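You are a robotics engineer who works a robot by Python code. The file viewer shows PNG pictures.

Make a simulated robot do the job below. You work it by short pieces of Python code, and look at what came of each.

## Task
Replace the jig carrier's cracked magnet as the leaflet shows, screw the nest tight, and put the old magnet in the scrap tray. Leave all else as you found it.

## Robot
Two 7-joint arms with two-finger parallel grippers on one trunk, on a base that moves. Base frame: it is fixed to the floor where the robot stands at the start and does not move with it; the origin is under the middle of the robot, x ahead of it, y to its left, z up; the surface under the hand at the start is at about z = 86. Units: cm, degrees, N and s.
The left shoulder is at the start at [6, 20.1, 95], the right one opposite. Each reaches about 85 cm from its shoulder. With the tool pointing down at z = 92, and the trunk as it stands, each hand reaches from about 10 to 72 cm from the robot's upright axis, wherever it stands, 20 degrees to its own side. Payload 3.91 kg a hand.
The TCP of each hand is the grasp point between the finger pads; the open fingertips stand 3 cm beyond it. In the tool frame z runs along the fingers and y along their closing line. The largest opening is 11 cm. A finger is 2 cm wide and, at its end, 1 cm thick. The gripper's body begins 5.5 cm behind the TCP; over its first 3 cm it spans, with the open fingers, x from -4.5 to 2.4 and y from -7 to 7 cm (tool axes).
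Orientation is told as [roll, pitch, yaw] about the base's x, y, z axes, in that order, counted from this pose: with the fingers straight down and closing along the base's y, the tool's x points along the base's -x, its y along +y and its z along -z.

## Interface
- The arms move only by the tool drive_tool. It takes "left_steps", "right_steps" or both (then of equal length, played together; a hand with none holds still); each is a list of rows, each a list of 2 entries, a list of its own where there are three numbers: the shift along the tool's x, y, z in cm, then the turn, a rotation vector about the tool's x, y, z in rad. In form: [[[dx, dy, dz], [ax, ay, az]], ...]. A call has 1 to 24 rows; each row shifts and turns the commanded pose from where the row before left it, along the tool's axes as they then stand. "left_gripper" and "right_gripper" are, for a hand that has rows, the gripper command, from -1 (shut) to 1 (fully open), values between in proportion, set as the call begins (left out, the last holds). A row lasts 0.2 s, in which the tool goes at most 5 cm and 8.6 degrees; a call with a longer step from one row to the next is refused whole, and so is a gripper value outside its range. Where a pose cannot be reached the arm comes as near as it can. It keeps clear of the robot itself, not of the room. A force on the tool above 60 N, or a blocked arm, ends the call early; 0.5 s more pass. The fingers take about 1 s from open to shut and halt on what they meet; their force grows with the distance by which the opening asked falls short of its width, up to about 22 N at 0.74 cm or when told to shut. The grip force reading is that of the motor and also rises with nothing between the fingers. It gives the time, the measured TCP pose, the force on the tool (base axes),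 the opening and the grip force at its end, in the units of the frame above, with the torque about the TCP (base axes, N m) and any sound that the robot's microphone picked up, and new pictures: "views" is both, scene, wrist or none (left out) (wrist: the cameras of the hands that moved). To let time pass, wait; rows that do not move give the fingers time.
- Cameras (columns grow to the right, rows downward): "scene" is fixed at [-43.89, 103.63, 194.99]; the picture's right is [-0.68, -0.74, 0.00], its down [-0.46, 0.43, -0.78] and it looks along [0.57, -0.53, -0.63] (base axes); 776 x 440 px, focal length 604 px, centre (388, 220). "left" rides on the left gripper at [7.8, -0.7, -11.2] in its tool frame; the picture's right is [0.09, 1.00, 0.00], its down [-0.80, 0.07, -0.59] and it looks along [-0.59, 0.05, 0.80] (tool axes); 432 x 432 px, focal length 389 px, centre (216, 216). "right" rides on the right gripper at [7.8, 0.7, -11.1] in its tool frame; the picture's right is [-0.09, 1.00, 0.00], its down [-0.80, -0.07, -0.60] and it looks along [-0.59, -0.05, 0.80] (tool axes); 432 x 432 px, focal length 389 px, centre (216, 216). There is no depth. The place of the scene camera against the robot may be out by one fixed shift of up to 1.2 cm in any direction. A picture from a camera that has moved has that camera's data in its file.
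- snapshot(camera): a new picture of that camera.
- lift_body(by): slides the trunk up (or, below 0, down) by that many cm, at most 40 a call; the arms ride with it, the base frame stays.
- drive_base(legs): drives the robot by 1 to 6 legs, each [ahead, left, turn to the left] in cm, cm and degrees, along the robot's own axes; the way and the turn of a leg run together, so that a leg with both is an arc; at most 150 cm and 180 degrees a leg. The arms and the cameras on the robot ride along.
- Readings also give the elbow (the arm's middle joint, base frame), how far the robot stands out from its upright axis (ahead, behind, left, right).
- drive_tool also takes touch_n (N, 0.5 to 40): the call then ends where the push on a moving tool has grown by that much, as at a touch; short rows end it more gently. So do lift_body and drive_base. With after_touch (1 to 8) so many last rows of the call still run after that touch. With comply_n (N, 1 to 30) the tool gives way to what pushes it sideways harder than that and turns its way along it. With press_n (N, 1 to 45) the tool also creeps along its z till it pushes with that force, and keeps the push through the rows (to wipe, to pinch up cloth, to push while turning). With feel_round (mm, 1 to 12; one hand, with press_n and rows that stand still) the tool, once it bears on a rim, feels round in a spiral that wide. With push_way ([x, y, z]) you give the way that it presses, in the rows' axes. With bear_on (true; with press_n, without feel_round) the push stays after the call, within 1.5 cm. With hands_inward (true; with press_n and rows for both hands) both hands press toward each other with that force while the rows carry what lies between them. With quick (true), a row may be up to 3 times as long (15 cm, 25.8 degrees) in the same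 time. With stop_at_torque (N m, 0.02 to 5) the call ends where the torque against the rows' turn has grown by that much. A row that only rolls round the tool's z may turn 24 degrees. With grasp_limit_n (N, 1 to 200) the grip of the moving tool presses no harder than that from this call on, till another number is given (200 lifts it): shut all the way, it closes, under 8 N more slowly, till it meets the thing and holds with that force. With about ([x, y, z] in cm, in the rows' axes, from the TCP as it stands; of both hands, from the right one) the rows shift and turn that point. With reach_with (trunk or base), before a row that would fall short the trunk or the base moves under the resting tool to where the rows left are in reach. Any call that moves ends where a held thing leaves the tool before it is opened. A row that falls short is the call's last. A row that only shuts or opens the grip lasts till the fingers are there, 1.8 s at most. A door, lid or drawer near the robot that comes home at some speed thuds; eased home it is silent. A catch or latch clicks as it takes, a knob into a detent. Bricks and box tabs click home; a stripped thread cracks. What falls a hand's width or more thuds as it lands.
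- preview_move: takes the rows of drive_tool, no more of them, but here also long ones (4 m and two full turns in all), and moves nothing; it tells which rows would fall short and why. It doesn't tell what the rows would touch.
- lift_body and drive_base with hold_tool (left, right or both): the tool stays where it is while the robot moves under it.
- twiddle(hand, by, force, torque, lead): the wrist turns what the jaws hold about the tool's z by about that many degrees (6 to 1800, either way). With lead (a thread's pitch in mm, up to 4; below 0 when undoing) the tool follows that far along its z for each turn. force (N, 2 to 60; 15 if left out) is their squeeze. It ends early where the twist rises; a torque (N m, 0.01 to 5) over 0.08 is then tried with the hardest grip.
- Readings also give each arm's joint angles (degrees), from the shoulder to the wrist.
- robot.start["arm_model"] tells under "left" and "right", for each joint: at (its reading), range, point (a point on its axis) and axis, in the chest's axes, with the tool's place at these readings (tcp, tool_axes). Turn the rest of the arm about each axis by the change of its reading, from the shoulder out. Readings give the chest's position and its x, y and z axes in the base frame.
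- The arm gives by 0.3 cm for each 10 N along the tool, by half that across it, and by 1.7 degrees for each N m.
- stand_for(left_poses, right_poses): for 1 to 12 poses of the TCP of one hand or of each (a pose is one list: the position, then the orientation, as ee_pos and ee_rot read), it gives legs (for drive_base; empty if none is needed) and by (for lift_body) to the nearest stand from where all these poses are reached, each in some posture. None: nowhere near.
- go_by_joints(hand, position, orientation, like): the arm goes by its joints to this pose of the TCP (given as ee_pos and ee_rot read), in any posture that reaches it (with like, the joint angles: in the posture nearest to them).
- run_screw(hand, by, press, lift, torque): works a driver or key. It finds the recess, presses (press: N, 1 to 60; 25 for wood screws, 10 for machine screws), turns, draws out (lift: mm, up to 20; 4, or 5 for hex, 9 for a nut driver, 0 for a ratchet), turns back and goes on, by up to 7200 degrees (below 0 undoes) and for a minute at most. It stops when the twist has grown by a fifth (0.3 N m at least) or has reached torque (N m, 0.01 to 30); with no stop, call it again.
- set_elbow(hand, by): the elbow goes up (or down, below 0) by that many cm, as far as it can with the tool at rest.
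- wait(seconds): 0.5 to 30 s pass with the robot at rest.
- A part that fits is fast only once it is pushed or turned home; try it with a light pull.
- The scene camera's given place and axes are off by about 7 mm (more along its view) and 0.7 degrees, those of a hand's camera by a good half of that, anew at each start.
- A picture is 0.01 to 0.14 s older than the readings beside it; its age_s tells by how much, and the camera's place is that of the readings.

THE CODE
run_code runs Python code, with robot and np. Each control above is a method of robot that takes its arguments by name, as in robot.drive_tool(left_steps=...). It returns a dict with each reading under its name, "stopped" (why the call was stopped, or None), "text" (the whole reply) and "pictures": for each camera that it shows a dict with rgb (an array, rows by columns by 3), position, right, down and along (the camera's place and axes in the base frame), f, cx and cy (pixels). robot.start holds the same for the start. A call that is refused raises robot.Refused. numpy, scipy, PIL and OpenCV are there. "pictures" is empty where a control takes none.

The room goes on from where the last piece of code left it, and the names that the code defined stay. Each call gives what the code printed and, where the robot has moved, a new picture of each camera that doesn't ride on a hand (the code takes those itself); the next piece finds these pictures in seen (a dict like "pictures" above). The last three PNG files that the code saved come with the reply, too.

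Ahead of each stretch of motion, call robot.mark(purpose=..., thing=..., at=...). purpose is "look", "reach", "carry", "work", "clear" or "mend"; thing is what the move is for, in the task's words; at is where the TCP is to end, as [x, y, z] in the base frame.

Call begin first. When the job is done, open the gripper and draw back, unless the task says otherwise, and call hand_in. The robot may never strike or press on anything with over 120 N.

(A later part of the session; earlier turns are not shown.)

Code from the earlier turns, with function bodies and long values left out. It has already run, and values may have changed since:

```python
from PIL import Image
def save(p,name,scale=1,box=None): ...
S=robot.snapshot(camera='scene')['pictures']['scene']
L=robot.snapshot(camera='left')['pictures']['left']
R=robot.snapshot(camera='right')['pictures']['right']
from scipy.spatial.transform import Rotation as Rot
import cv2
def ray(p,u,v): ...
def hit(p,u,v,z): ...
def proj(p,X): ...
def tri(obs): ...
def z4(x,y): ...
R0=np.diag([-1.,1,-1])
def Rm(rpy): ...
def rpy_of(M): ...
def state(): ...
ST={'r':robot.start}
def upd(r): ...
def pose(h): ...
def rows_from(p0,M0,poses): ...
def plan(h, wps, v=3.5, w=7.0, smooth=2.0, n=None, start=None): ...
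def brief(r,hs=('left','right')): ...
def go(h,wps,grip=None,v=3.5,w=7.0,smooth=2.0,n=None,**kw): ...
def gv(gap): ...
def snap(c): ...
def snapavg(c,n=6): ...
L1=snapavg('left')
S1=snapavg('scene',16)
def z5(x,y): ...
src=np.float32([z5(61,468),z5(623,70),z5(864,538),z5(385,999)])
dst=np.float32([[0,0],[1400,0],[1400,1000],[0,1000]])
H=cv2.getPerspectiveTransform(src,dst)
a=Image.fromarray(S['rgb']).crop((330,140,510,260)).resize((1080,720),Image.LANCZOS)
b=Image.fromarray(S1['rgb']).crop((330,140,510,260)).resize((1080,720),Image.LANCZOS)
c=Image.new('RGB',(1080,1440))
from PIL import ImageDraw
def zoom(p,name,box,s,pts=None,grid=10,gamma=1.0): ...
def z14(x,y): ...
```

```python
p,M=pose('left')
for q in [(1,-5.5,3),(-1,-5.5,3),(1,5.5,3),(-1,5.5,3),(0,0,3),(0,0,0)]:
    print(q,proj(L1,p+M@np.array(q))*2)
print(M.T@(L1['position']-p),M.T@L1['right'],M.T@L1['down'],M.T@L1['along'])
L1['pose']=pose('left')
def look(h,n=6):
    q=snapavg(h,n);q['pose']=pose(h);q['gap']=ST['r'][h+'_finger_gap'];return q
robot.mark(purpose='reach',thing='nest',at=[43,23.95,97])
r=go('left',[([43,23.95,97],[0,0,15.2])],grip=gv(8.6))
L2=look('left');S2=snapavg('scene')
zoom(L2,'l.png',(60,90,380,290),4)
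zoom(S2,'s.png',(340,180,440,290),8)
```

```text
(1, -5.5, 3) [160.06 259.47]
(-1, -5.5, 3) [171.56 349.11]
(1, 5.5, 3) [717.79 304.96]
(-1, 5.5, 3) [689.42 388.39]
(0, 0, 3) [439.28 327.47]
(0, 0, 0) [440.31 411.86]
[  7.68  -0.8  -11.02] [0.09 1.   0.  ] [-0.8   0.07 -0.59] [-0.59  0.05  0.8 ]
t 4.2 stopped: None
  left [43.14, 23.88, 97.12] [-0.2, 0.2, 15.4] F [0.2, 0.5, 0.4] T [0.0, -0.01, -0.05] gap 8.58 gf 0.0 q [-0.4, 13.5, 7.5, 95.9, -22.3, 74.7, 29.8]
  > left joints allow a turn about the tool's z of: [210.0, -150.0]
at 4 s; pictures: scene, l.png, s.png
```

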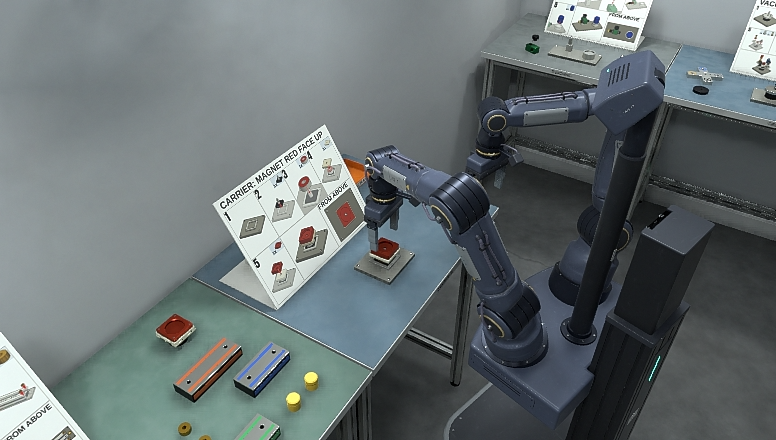

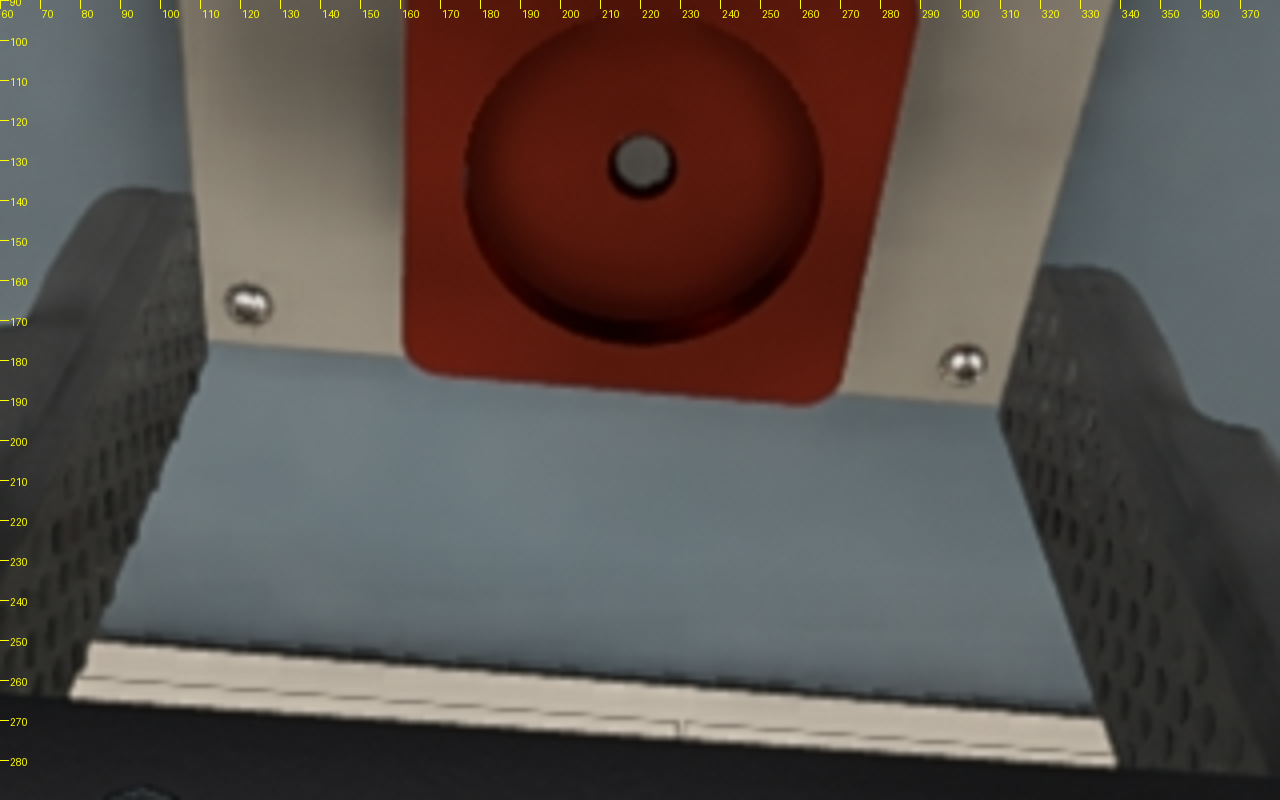

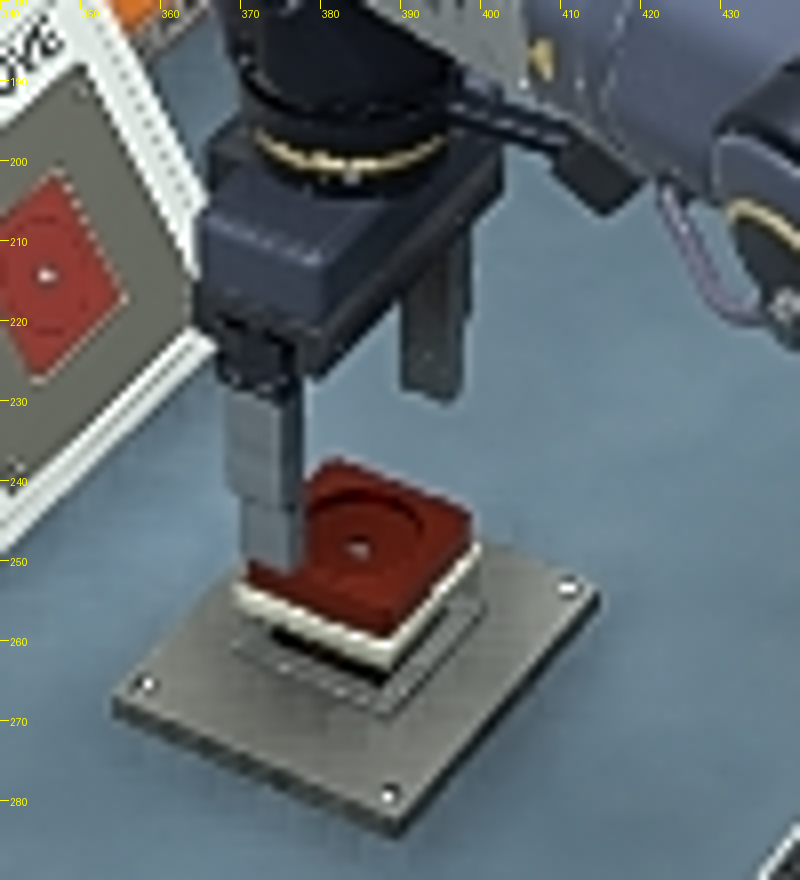

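```python
zoom(L2,'l.png',(90,0,360,200),5,gamma=0.6)
zoom(L1,'l1a.png',(40,120,110,200),10,gamma=0.6)
zoom(L1,'l1b.png',(320,145,390,225),10,gamma=0.6)
a=Image.open('l1a.png');b=Image.open('l1b.png');c=Image.new('RGB',(1400,800));c.paste(a,(0,0));c.paste(b,(700,0));c.save('f.png')
import os;os.remove('l1a.png');os.remove('l1b.png')
p,M=L2['pose'];print(M.T@(L2['position']-p),np.round(M.T@L2['right'],4).tolist(),np.round(M.T@L2['along'],4).tolist())
p,M=L1['pose'];print(M.T@(L1['position']-p),np.round(M.T@L1['right'],4).tolist(),np.round(M.T@L1['along'],4).tolist())
for i in range(3):
    s=robot.snapshot(camera='left');print(s.keys(),s['pictures']['left']['position'],s['text'])
```

```text
[  7.75  -0.91 -11.  ] [0.0862, 0.9963, -0.0021] [-0.5928, 0.0529, 0.8036]
[  7.68  -0.8  -11.02] [0.0876, 0.9961, 0.0016] [-0.5925, 0.0508, 0.804]
dict_keys(['stopped', 'text', 'taken', 'pictures']) [ 35.94  20.99 108.15] taken
dict_keys(['stopped', 'text', 'taken', 'pictures']) [ 35.94  20.99 108.15] taken
dict_keys(['stopped', 'text', 'taken', 'pictures']) [ 35.94  20.99 108.15] taken
at 4 s; pictures: l.png, f.png
```

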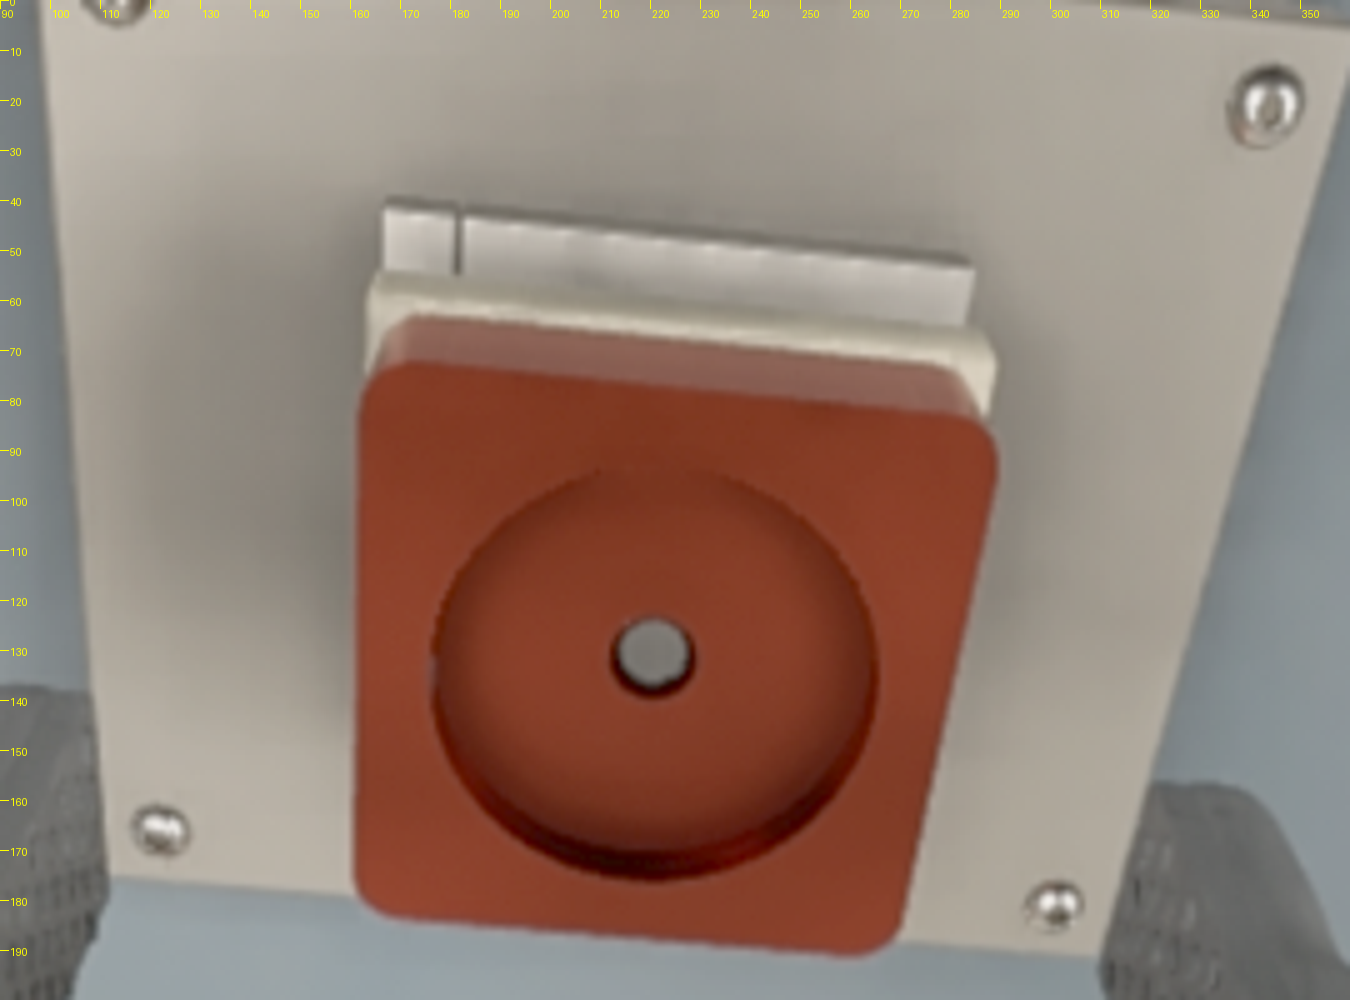

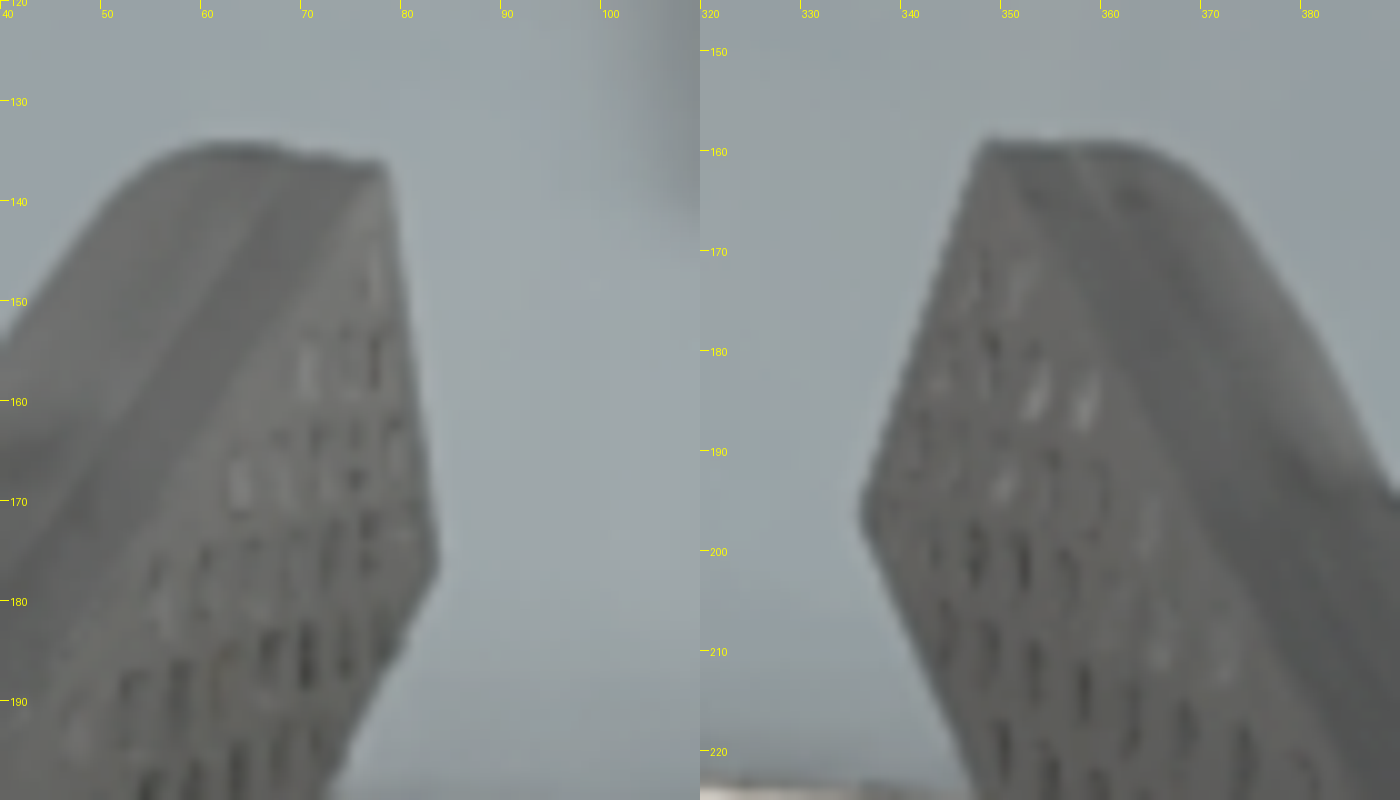

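```python
from scipy.optimize import least_squares
L['pose']=(np.array(robot.start['left_ee_pos']),Rm(robot.start['left_ee_rot']))
R['pose']=(np.array(robot.start['right_ee_pos']),Rm(robot.start['right_ee_rot']))
def camM(p):
    M=np.stack([p['right'],p['down'],p['along']],1);U,_,V=np.linalg.svd(M);return U@V
def mount(pics):
    t=np.mean([q['pose'][1].T@(q['position']-q['pose'][0]) for q in pics],0)
    Rr=Rot.from_matrix([q['pose'][1].T@camM(q) for q in pics]).mean().as_matrix()
    return dict(position=t,right=Rr[:,0],down=Rr[:,1],along=Rr[:,2],f=388.9,cx=216.,cy=216.)
def fix(p,e):
    M=camM(p);q=dict(p);q['position']=p['position']+M@e[:3];M=M@Rot.from_rotvec(np.radians(e[3:6])).as_matrix()
    q['right'],q['down'],q['along']=M.T;return q
LP=[L,L1,L2]
obsL=[(L1,'stud',184,112.3),(L1,'nR',115.8,26.8),(L1,'nL',263,43.3),(L1,'fL',245.3,150.8),(L1,'fR',121.2,139),(L1,'wR',150.3,55.3),(L1,'wL',227,63.8),
(L2,'stud',220.4,130.4),(L2,'nL',343.2,21.2),(L2,'fL',300.8,181),(L2,'fR',122,166),(L2,'wR',166.6,41.2),(L2,'wL',284.8,54)]
fingL=[(1,-5.5,78.7,136.2),(-1,-5.5,84.1,177.3),(1,5.5,348.2,158.8),(-1,5.5,335.7,196.3)]
def model(g):
    cx,cy,yaw,zs,a,b,zst,ww,zw=g
    c,s=np.cos(np.radians(yaw)),np.sin(np.radians(yaw))
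    f=lambda x,y,z:np.array([cx+c*x-s*y,cy+s*x+c*y,z])
    return dict(stud=f(0,0,zst),nR=f(-a,-b,zs),nL=f(-a,b,zs),fL=f(a,b,zs),fR=f(a,-b,zs),wR=f(-ww,-ww,zw),wL=f(-ww,ww,zw))
def res(x):
    e=x[:6];w=x[6];P=model(x[7:16]);r=[]
    for p,n,u,v in obsL: r+=list((proj(fix(p,e),P[n])-[u,v])/0.5)
    T=fix(mount(LP),e)
    for sx,y,u,v in fingL: r+=list((proj(T,[sx*w,y,3])-[u,v])/0.7)
    r+=list(e[:3]/0.3)+list(e[3:]/0.3)
    return np.array(r)
s=least_squares(res,np.r_[np.zeros(6),1,43,24,15,87,4.7,5.7,90.5,3,87.3])
print(s.x,np.sqrt(np.diag(np.linalg.inv(s.jac.T@s.jac))));print(s.fun)
eL=s.x[:6];G=s.x[7:]
```

```text
[ 0.32 -0.18 -0.46 -0.36 -0.23 -0.18  0.95 42.86 24.   14.91 86.89  4.71
  5.72 90.74  3.03 87.43] [0.04 0.03 0.04 0.09 0.11 0.13 0.02 0.07 0.04 0.17 0.19 0.04 0.05 0.17
 0.03 0.2 ]
[-0.62  0.23  0.18 -0.2   0.54  0.35 -0.08  0.45 -0.56  0.11 -0.28  0.11
 -0.56 -0.06 -0.07 -0.19 -0.14 -0.01  0.19  0.22  0.75 -0.48  0.05  0.54
  0.25 -0.7  -0.13  0.32 -0.02 -0.3   0.11 -0.36  0.16  0.29  1.05 -0.61
 -1.52 -1.19 -0.78 -0.61]
at 4 s; pictures: none, as the robot has not moved
```

```python
def loc(X):
    c,s_=np.cos(np.radians(G[2])),np.sin(np.radians(G[2]));d=np.array(X)[:2]-G[:2]
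    return np.array([c*d[0]+s_*d[1],-s_*d[0]+c*d[1],X[2]])
def wor(x,y,z):
    c,s_=np.cos(np.radians(G[2])),np.sin(np.radians(G[2]))
    return np.array([G[0]+c*x-s_*y,G[1]+s_*x+c*y,z])
F2=fix(L2,eL);F1=fix(L1,eL)
for z in (91,91.2,91.4):
    print(z,[loc(hit(F2,*q,z))[:2] for q in [(173,72.3),(280,83),(170,183.5),(260,191),(161.3,85),(160.5,173),(289.3,97),(270.5,182)]])
    print('   ',[loc(hit(F1,*q,z))[:2] for q in [(153,75.3),(217,82),(153,146.8),(210,152.2),(146,82),(146.2,140),(223.8,90),(217,147)]])
for z in (89.4,89.7,90):
    print('bottom',z,[loc(hit(F2,*q,z))[:2] for q in [(175,63),(275,73)]],[loc(hit(F1,*q,z))[:2] for q in [(155,70),(215,76.3)]])
for z in (88.7,89,89.3):
    print('cream bottom',z,[loc(hit(F2,*q,z))[:2] for q in [(168,54),(283,65.3)]])
for z in (89.7,):
    print('cream side',z,[loc(hit(F2,*q,z))[:2] for q in [(163.2,65),(289,74)]])
```

```text
91 [array([-2.62, -2.35]), array([-2.61,  2.4 ]), array([ 3.12, -2.34]), array([3.12, 2.44]), array([-2.01, -2.86]), array([ 2.53, -2.85]), array([-2.03,  2.94]), array([2.51, 2.89])]
    [array([-2.65, -2.33]), array([-2.66,  2.29]), array([ 3.04, -2.29]), array([3.04, 2.33]), array([-2.12, -2.84]), array([ 2.5 , -2.83]), array([-2.13,  2.85]), array([2.51, 2.84])]
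91.2 [array([-2.68, -2.34]), array([-2.68,  2.36]), array([ 3.  , -2.33]), array([2.99, 2.4 ]), array([-2.08, -2.83]), array([ 2.41, -2.82]), array([-2.1 ,  2.89]), array([2.39, 2.85])]
    [array([-2.71, -2.31]), array([-2.72,  2.28]), array([ 2.94, -2.26]), array([2.93, 2.32]), array([-2.18, -2.81]), array([ 2.4, -2.8]), array([-2.2 ,  2.83]), array([2.41, 2.83])]
91.4 [array([-2.74, -2.32]), array([-2.74,  2.32]), array([ 2.87, -2.31]), array([2.87, 2.36]), array([-2.15, -2.81]), array([ 2.29, -2.8 ]), array([-2.17,  2.85]), array([2.27, 2.81])]
    [array([-2.78, -2.28]), array([-2.79,  2.27]), array([ 2.83, -2.24]), array([2.83, 2.31]), array([-2.25, -2.78]), array([ 2.3 , -2.77]), array([-2.27,  2.82]), array([2.31, 2.82])]
bottom 89.4 [array([-2.57, -2.41]), array([-2.57,  2.37])] [array([-2.55, -2.39]), array([-2.56,  2.15])]
bottom 89.7 [array([-2.66, -2.39]), array([-2.66,  2.31])] [array([-2.64, -2.36]), array([-2.65,  2.14])]
bottom 90 [array([-2.74, -2.36]), array([-2.74,  2.26])] [array([-2.73, -2.32]), array([-2.74,  2.13])]
cream bottom 88.7 [array([-2.76, -2.82]), array([-2.78,  2.81])]
cream bottom 89 [array([-2.84, -2.79]), array([-2.86,  2.75])]
cream bottom 89.3 [array([-2.92, -2.76]), array([-2.93,  2.69])]
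cream side 89.7 [array([-2.51, -2.93]), array([-2.68,  2.98])]
at 4 s; pictures: none, as the robot has not moved
```

```python
def campose(q,pics):
    m=mount(pics);M=camM(q)@camM(m).T;return q['position']-M@m['position'],M
def setpose(h,q,pics):
    p,M=campose(q,pics);ST['r'][h+'_ee_pos']=p;ST['r'][h+'_ee_rot']=rpy_of(M);print('  cam-pose',p,rpy_of(M))
setpose('left',L2,LP)
C=np.array([42.86,24.0])
robot.mark(purpose='reach',thing='nest',at=[42.86,24.0,93.4])
r=go('left',[([*C,93.4],[0,0,14.9])],v=1.5)
L3=look('left');LP.append(L3);setpose('left',L3,LP)
F=fix(L3,eL)
sq=lambda a,z:[wor(x,y,z) for t in np.linspace(-a,a,9) for x,y in ((t,a),(t,-a),(a,t),(-a,t))]
zoom(L3,'l.png',(60,50,380,290),4,pts=proj(F,sq(2.8,91.5)+list(model(G).values())),gamma=.6)
zoom(snapavg('scene'),'s.png',(340,190,440,290),8)
```

```text
cam-pose [43.16 23.81 97.07] [-0.06  0.18 15.34]
t 5.5 stopped: None
  left [42.82, 24.02, 93.3] [-0.2, 0.1, 15.0] F [0.1, -0.9, 0.1] T [0.01, -0.02, 0.0] gap 8.58 gf 0.0 q [0.9, 14.9, 6.6, 100.7, -23.2, 68.2, 29.8]
  > left joints allow a turn about the tool's z of: [210.0, -150.0]
  cam-pose [42.76 24.04 93.4 ] [-0.23  0.13 14.88]
at 5 s; pictures: scene, l.png, s.png
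```

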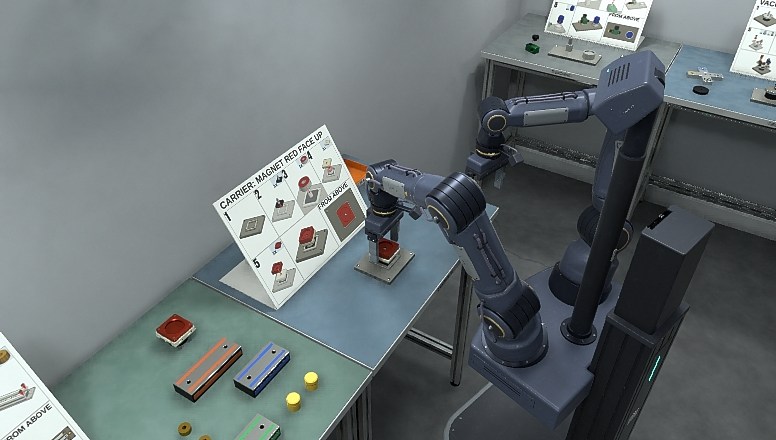

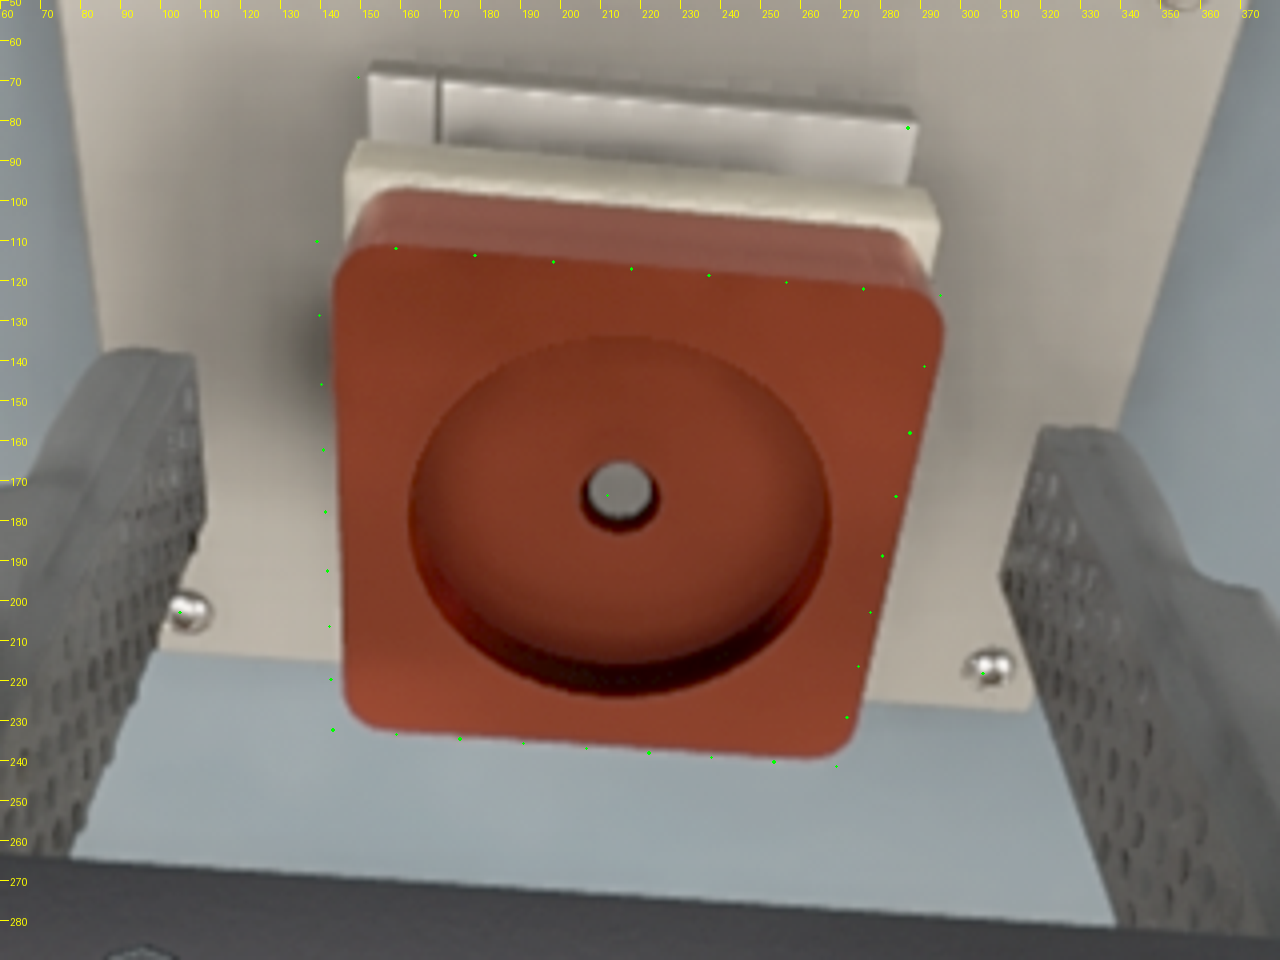

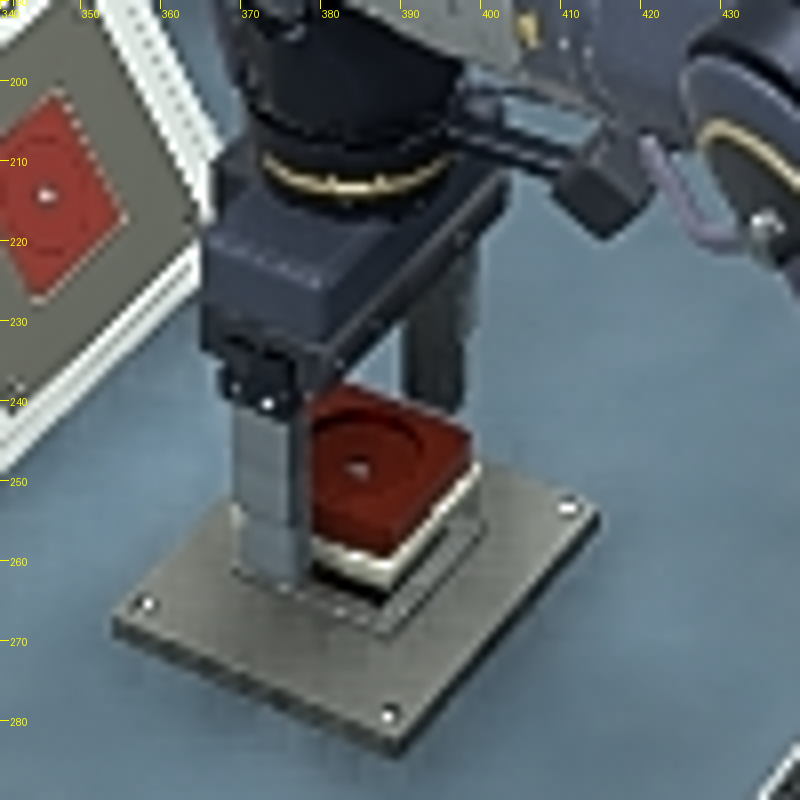

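```python
TL=fix(mount(LP),eL)
print([ (z,proj(TL,[0,0,z])) for z in (2,2.5,2.66,3)], hit(TL,215,172.3,2.66))
CMD={'left':(np.array([42.84,23.98,93.38]),Rm([-0.1,0.1,14.9])),'right':R['pose']}
def run(**a):
    r=upd(robot.drive_tool(**a))
    for h in ('left','right'):
        if h+'_steps' in a:
            if r['stopped'] or any(k in a for k in('press_n','comply_n')): CMD[h]=pose(h)
            else:
                p,M=CMD[h]
                for d,w in a[h+'_steps']:
                    p=p+M@np.array(d,float);M=M@Rot.from_rotvec(w).as_matrix()
                CMD[h]=(p,M)
    hs=[h for h in ('left','right') if h+'_steps' in a]
    brief(r,hs)
    for h in hs: print('   cmd',CMD[h][0],rpy_of(CMD[h][1]))
    return r
Z=[[0,0,0],[0,0,0]]
r=run(left_steps=[[[0,0.1,0],[0,0,0]]],left_gripper=-1)
L4=look('left');LP.append(L4)
zoom(L4,'l.png',(60,50,380,290),4,gamma=.6)
```

```text
[(2, array([213.18, 180.42])), (2.5, array([213.32, 174.02])), (2.66, array([213.36, 172.05])), (3, array([213.45, 167.94]))] [-0.01  0.07  2.66]
t 6.7 stopped: None
  left [42.74, 24.09, 93.36] [-0.4, -0.1, 14.9] F [0.0, 0.3, 0.0] T [0.03, -0.02, -0.04] gap 5.58 gf 21.7 q [1.0, 14.7, 6.5, 100.9, -23.2, 67.9, 29.6]
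  > left joints allow a turn about the tool's z of: [210.0, -150.0]
   cmd [42.81 24.08 93.38] [-0.1  0.1 14.9]
at 7 s; pictures: scene, l.png
```

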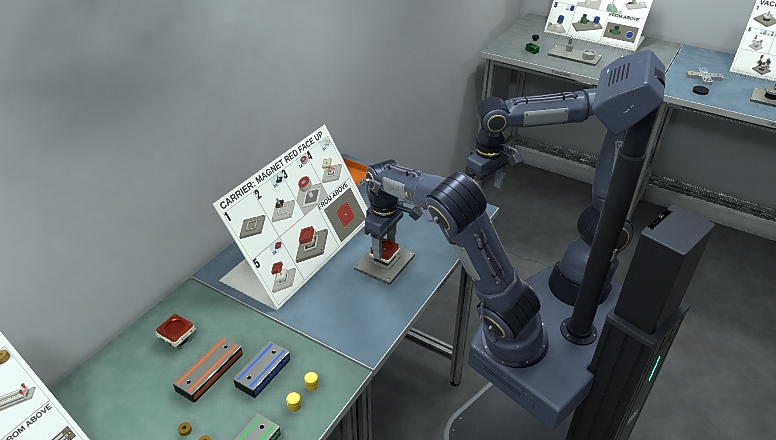

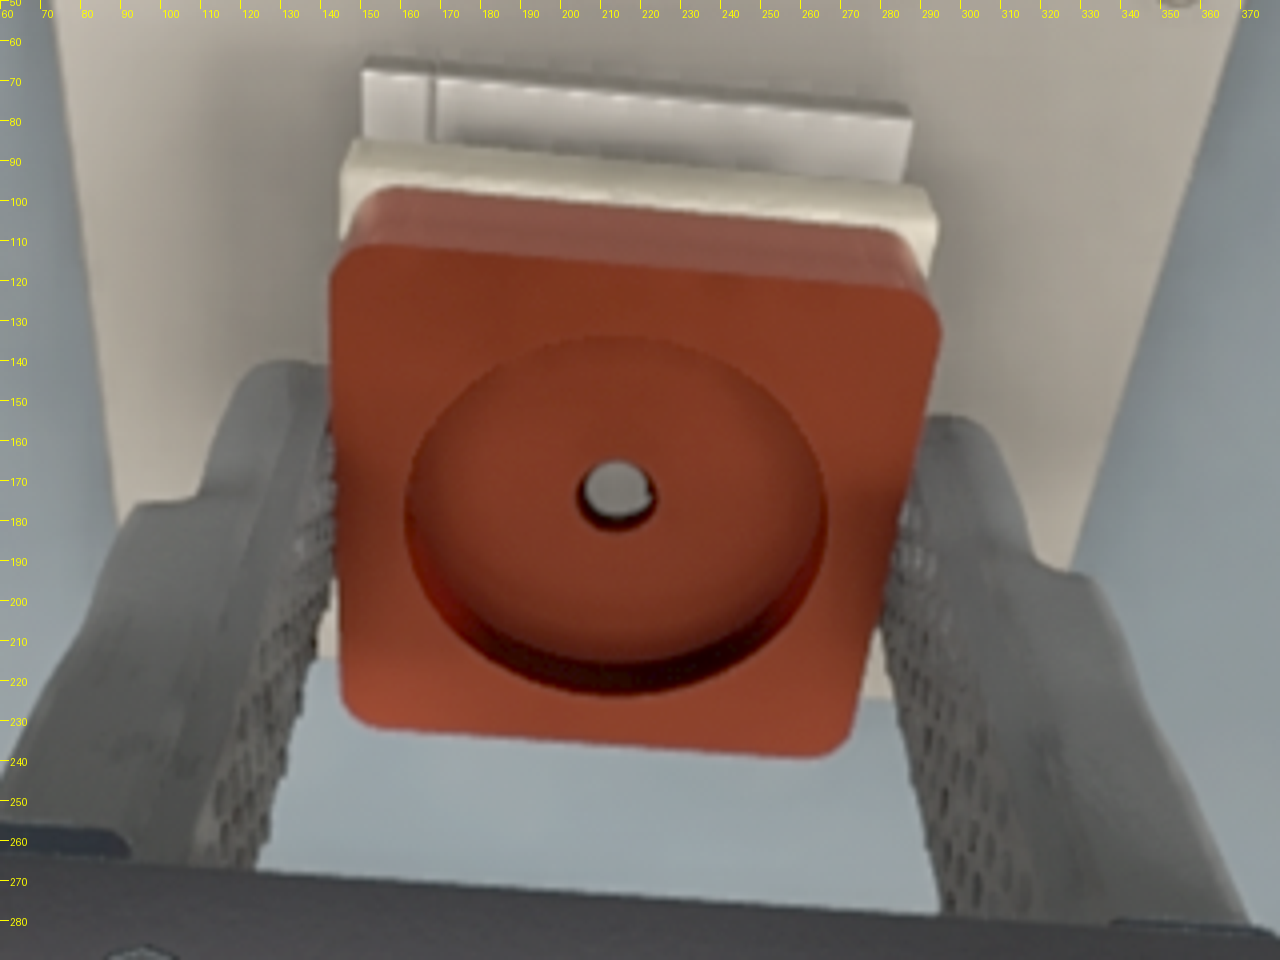

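```python
def roll(degs,lead=0.0): return [[[0,0,lead*d/360],[0,0,float(np.radians(d))]] for d in degs]
robot.mark(purpose='work',thing='nest',at=[42.81,24.08,93.4])
r=run(left_steps=roll([-5,-10,-15,-20,-20,-20,-20,-10]))
L5=look('left');LP.append(L5)
zoom(L5,'l.png',(60,50,380,290),4,gamma=.6)
zoom(snapavg('scene'),'s.png',(340,190,440,290),8)
```

```text
t 8.7 stopped: None
  left [42.54, 23.98, 93.43] [0.0, 0.0, 135.1] F [-5.0, -0.1, 2.4] T [0.02, 0.18, -0.05] gap 5.58 gf 22.0 q [-13.0, 14.9, -10.1, 100.8, -19.0, 66.8, 146.2]
  > left joints allow a turn about the tool's z of: [330.0, -30.0]
   cmd [42.81 24.08 93.38] [  0.14   0.04 134.9 ]
at 9 s; pictures: scene, l.png, s.png
```

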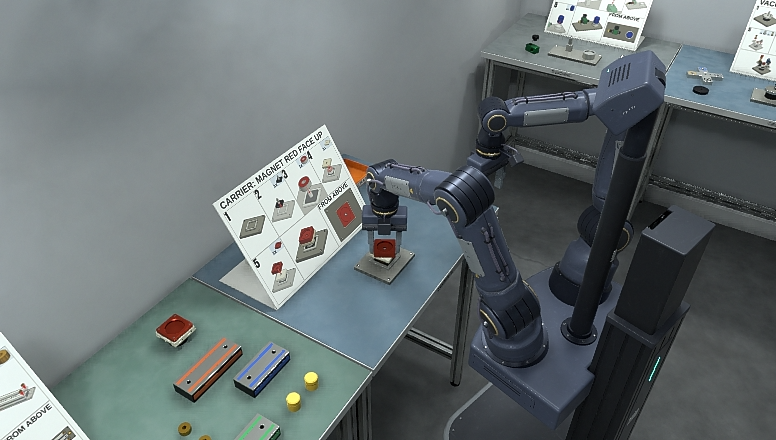

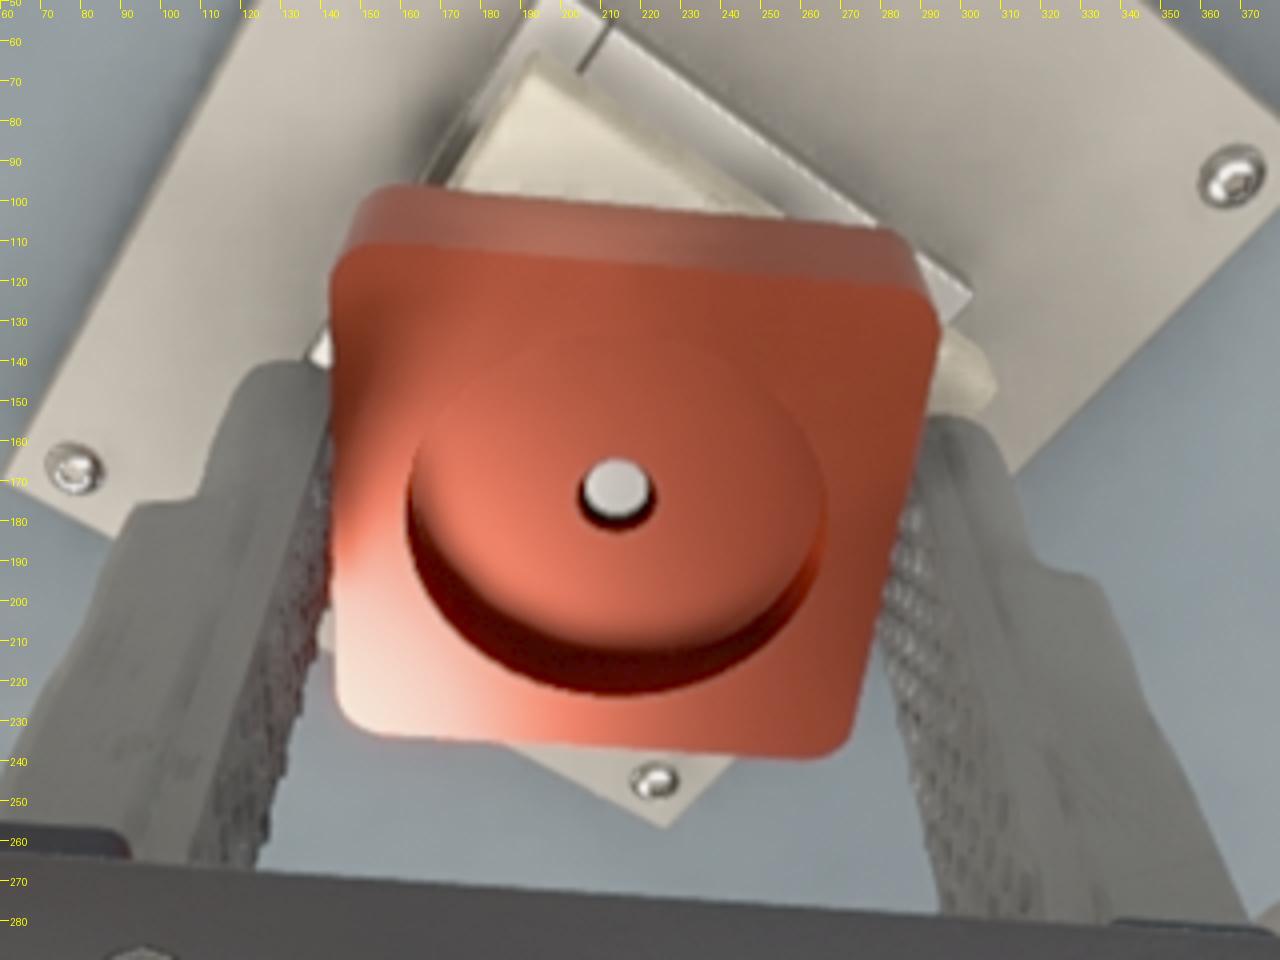

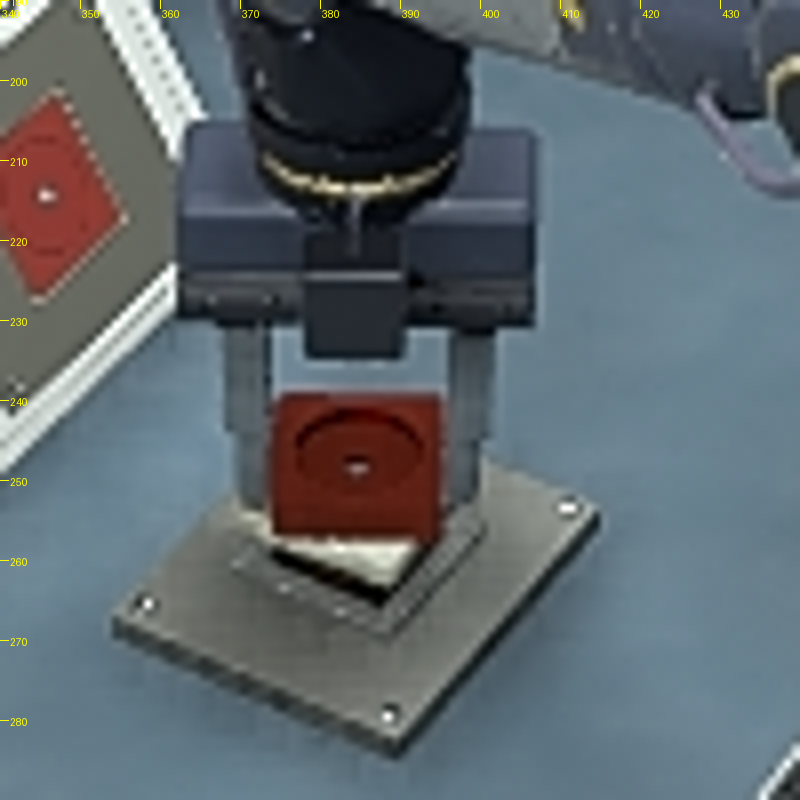

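```python
obsL+=[(L3,'fR',107,202.7),(L3,'fL',307.3,216.6),(L3,'wR',151.8,68),(L3,'wL',289.3,81),(L3,'stud',215,172.3)]
F=fix(L5,eL);print({k:proj(F,v) for k,v in model(G).items()})
obsL+=[(L5,'fL',367.8,93.6),(L5,'nR',78.6,167),(L5,'fR',223.6,245),(L5,'wfL',303.2,123.7),(L5,'stud5',214.1,171.8)]
def model(g):
    cx,cy,yaw,zs,a,b,zst,ww,zw=g[:9]
    c,s=np.cos(np.radians(yaw)),np.sin(np.radians(yaw))
    f=lambda x,y,z:np.array([cx+c*x-s*y,cy+s*x+c*y,z])
    return dict(stud=f(0,0,zst),nR=f(-a,-b,zs),nL=f(-a,b,zs),fL=f(a,b,zs),fR=f(a,-b,zs),wR=f(-ww,-ww,zw),wL=f(-ww,ww,zw),wfL=f(ww,ww,zw),wfR=f(ww,-ww,zw))
def camof(T,p,M):
    return dict(position=p+M@T['position'],right=M@T['right'],down=M@T['down'],along=M@T['along'],f=388.9,cx=216.,cy=216.)
def avgpose(q,pics):
    a=campose(q,pics);b=q['pose']
    return (a[0]+b[0])/2,Rot.from_matrix([a[1],b[1]]).mean().as_matrix()
views=[L1,L2,L3,L5];AP=[avgpose(q,LP) for q in views];M_L=mount(LP)
def vp(x,i):
    d=x[18+6*i:24+6*i];return AP[i][0]+d[:3],Rot.from_rotvec(np.radians(d[3:])).as_matrix()@AP[i][1]
def res(x):
    e=x[:6];w=x[6];P=model(x[7:16]);P['stud5']=P['stud']+[x[16],x[17],0];r=[]
    T=fix(M_L,e)
    cams={id(q):camof(T,*vp(x,i)) for i,q in enumerate(views)}
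    for p,n,u,v in obsL: r+=list((proj(cams[id(p)],P[n])-[u,v])/0.35)
    for sx,y,u,v in fingL: r+=list((proj(T,[sx*w,y,3])-[u,v])/0.7)
    r+=list(e[:3]/0.3)+list(e[3:]/0.3)
    for i in range(len(views)): r+=list(x[18+6*i:21+6*i]/0.06)+list(x[21+6*i:24+6*i]/0.12)
    return np.array(r)
s=least_squares(res,np.r_[eL,.95,G,0,0,np.zeros(6*len(views))])
print(s.x[:18],np.sqrt(np.diag(np.linalg.inv(s.jac.T@s.jac)))[:18]);print(s.fun)
for i in range(4): print(vp(s.x,i)[0],rpy_of(vp(s.x,i)[1]),views[i]['pose'][0],campose(views[i],LP)[0])
```

```text
{'stud': array([208.77, 169.6 ]), 'nR': array([364.3 ,  91.61]), 'nL': array([219.95, 243.65]), 'fL': array([ 74.03, 164.35]), 'fR': array([194.69, -51.35]), 'wR': array([299.5 , 121.07]), 'wL': array([223.78, 206.23])}
[  0.23   4.34   1.48  15.47  -0.18   0.03   0.8   40.25  22.76  14.17
 107.62   0.87   1.1  109.39   0.57 107.97   0.52  -0.59] [0.03 0.04 0.04 0.12 0.09 0.12 0.01 0.04 0.03 0.15 0.05 0.01 0.01 0.06
 0.   0.06 0.01 0.01]
[ -6.09 -12.83  20.08  10.37 -13.28  10.79  -4.42   1.38  -0.9   -1.12
   6.69  -1.87  -5.05  -1.46   1.47  -3.8  -17.52  10.36  12.7   15.62
  -4.71   5.38   4.41 -10.33   3.32 -10.01  -3.67   4.04   3.12  13.53
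  10.7   -9.35 -10.39 -10.46  -0.17   4.8   -4.94  -8.54  21.31 -11.32
  -3.3   44.67 -15.11 -25.11  -0.     0.    -3.36 -14.76  -8.65 -16.49
   7.05 -12.83  13.24 -11.73   0.78  14.48   4.94  51.58  -0.61   0.11
  68.72 -10.04 -98.96  17.76  -7.3   -2.56   3.73  -3.    42.7    0.48
 -12.74  -2.82   0.04  -6.97  94.68   1.15   7.76  -3.8  -72.48  20.01
 -38.42  -4.62 -31.7   10.53]
[ 42.99  24.42 102.15] [ 2.06 -1.43 15.58] [ 38.82  25.02 108.12] [ 38.91  25.03 108.05]
[43.39 23.66 99.64] [-0.49 -1.31 15.03] [43.14 23.88 97.12] [43.19 23.8  97.03]
[42.8  23.61 99.03] [ 0.14  0.98 14.46] [42.82 24.02 93.3 ] [42.77 24.03 93.41]
[38.25 25.16 91.13] [ -2.22   3.1  136.4 ] [42.54 23.98 93.43] [42.67 23.93 93.43]
at 9 s; pictures: none, as the robot has not moved
```

```python
obsL=obsL[:-5]+[(L5,'nR',367.8,93.6),(L5,'fL',78.6,167),(L5,'nL',223.6,245),(L5,'wR',303.2,123.7),(L5,'stud5',214.1,171.8)]
s=least_squares(res,np.r_[eL,.95,G,0,0,np.zeros(6*len(views))])
print(s.x[:18],np.sqrt(np.diag(np.linalg.inv(s.jac.T@s.jac)))[:18]);print(s.fun)
for i in range(4): print(vp(s.x,i)[0],rpy_of(vp(s.x,i)[1]),views[i]['pose'][0],campose(views[i],LP)[0])
```

```text
[ 0.2  -0.14 -0.43 -0.21  0.02 -0.15  0.95 42.71 24.   15.07 87.01  4.67
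  5.67 90.86  3.   87.59  0.01 -0.03] [0.05 0.05 0.04 0.16 0.14 0.12 0.02 0.04 0.04 0.17 0.1  0.02 0.03 0.08
 0.01 0.09 0.03 0.03]
[-0.07 -0.23  0.89 -0.02  0.19 -0.12 -0.16 -0.41 -0.21  0.07 -0.    0.63
 -0.93 -0.11  0.31 -0.43 -0.65 -0.28 -0.16  0.36  0.3  -0.46 -0.07  0.99
  0.43 -0.59 -0.96 -0.94  0.62  1.    0.17  0.81  0.29 -1.18 -0.28  0.39
 -0.45  0.06 -0.27 -0.22 -0.15  0.62  0.4  -0.38 -0.   -0.    0.53  0.5
  0.4  -0.01  0.04 -0.21  0.03  0.41  0.68 -0.48 -1.44 -0.72  0.07 -0.5
  0.23 -0.39 -0.61 -0.26 -0.13  0.01 -0.93  0.15 -1.24 -0.08  0.07  0.61
 -0.55 -0.68  1.55  0.34  0.19 -0.42  1.25  0.92  0.3   0.54 -0.09 -0.25]
[ 38.88  25.   108.05] [ 0.21 -0.01 15.91] [ 38.82  25.02 108.12] [ 38.91  25.03 108.05]
[43.11 23.85 97.  ] [-0.15  0.19 15.44] [43.14 23.88 97.12] [43.19 23.8  97.03]
[42.76 23.99 93.45] [-0.19  0.13 14.87] [42.82 24.02 93.3 ] [42.77 24.03 93.41]
[42.68 24.01 93.45] [ -0.02  -0.05 135.17] [42.54 23.98 93.43] [42.67 23.93 93.43]
at 9 s; pictures: none, as the robot has not moved
```

```python
eL=s.x[:6].copy();G=s.x[7:16].copy();TL=fix(M_L,eL);C=G[:2].copy()
def to(h,p,o=None):
    p0,M0=CMD[h];return rows_from(p0,M0,[(np.array(p,float),M0 if o is None else Rm(o))])
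r=run(left_steps=[Z],left_gripper=gv(8.4))
ST270=[10,20]+[23.75]*8+[22,18,10];print(sum(ST270))
r=run(left_steps=to('left',[42.74,24.03,93.45],[0,0,129.9])+roll([10,20]+[23.75]*8+[22,15,8]))
L6=look('left');LP.append(L6)
zoom(L6,'l0.png',(60,50,380,290),4,gamma=.6,pts=proj(TL,[0,0,93.45-90.86]))
r=run(left_steps=[Z],left_gripper=-1)
r=run(left_steps=roll([-d for d in ST270]))
L7=look('left');LP.append(L7)
zoom(L7,'l.png',(60,50,380,290),4,gamma=.6)
```

```text
t 10.3 stopped: None
  left [42.69, 23.99, 93.6] [0.2, -0.1, 135.4] F [-0.1, -0.7, -0.4] T [0.02, -0.02, 0.01] gap 8.39 gf 0.0 q [-13.0, 14.9, -10.1, 100.6, -18.8, 67.2, 146.4]
  > left joints allow a turn about the tool's z of: [330.0, -30.0]
   cmd [42.81 24.08 93.38] [  0.14   0.04 134.9 ]
270.0
t 13.5 stopped: None
  left [42.63, 23.88, 93.43] [0.2, 0.4, -135.2] F [-0.3, 0.0, -0.6] T [0.01, 0.03, 0.01] gap 8.39 gf 0.0 q [13.6, 15.4, 22.1, 101.3, -27.7, 69.3, -116.3]
  > left joints allow a turn about the tool's z of: [60.0, -300.0]
   cmd [42.74 24.03 93.45] [   0.     0.  -135.1]
t 14.8 stopped: None
  left [42.62, 23.88, 93.44] [0.0, 0.3, -135.2] F [-1.1, 0.6, 2.5] T [0.04, 0.01, -0.01] gap 5.55 gf 22.0 q [13.5, 15.5, 22.0, 101.2, -27.7, 69.5, -116.1]
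  > left joints allow a turn about the tool's z of: [60.0, -300.0]
   cmd [42.74 24.03 93.45] [   0.     0.  -135.1]
t 17.8 stopped: None
  left [42.75, 24.05, 93.64] [0.0, 0.0, 135.2] F [-0.4, 1.1, 4.9] T [-0.03, 0.04, -0.02] gap 5.55 gf 22.2 q [-13.5, 14.8, -10.6, 100.9, -18.9, 66.8, 146.3]
  > left joints allow a turn about the tool's z of: [330.0, -30.0]
   cmd [42.74 24.03 93.45] [  0.    0.  134.9]
at 18 s; pictures: scene, l0.png, l.png
```

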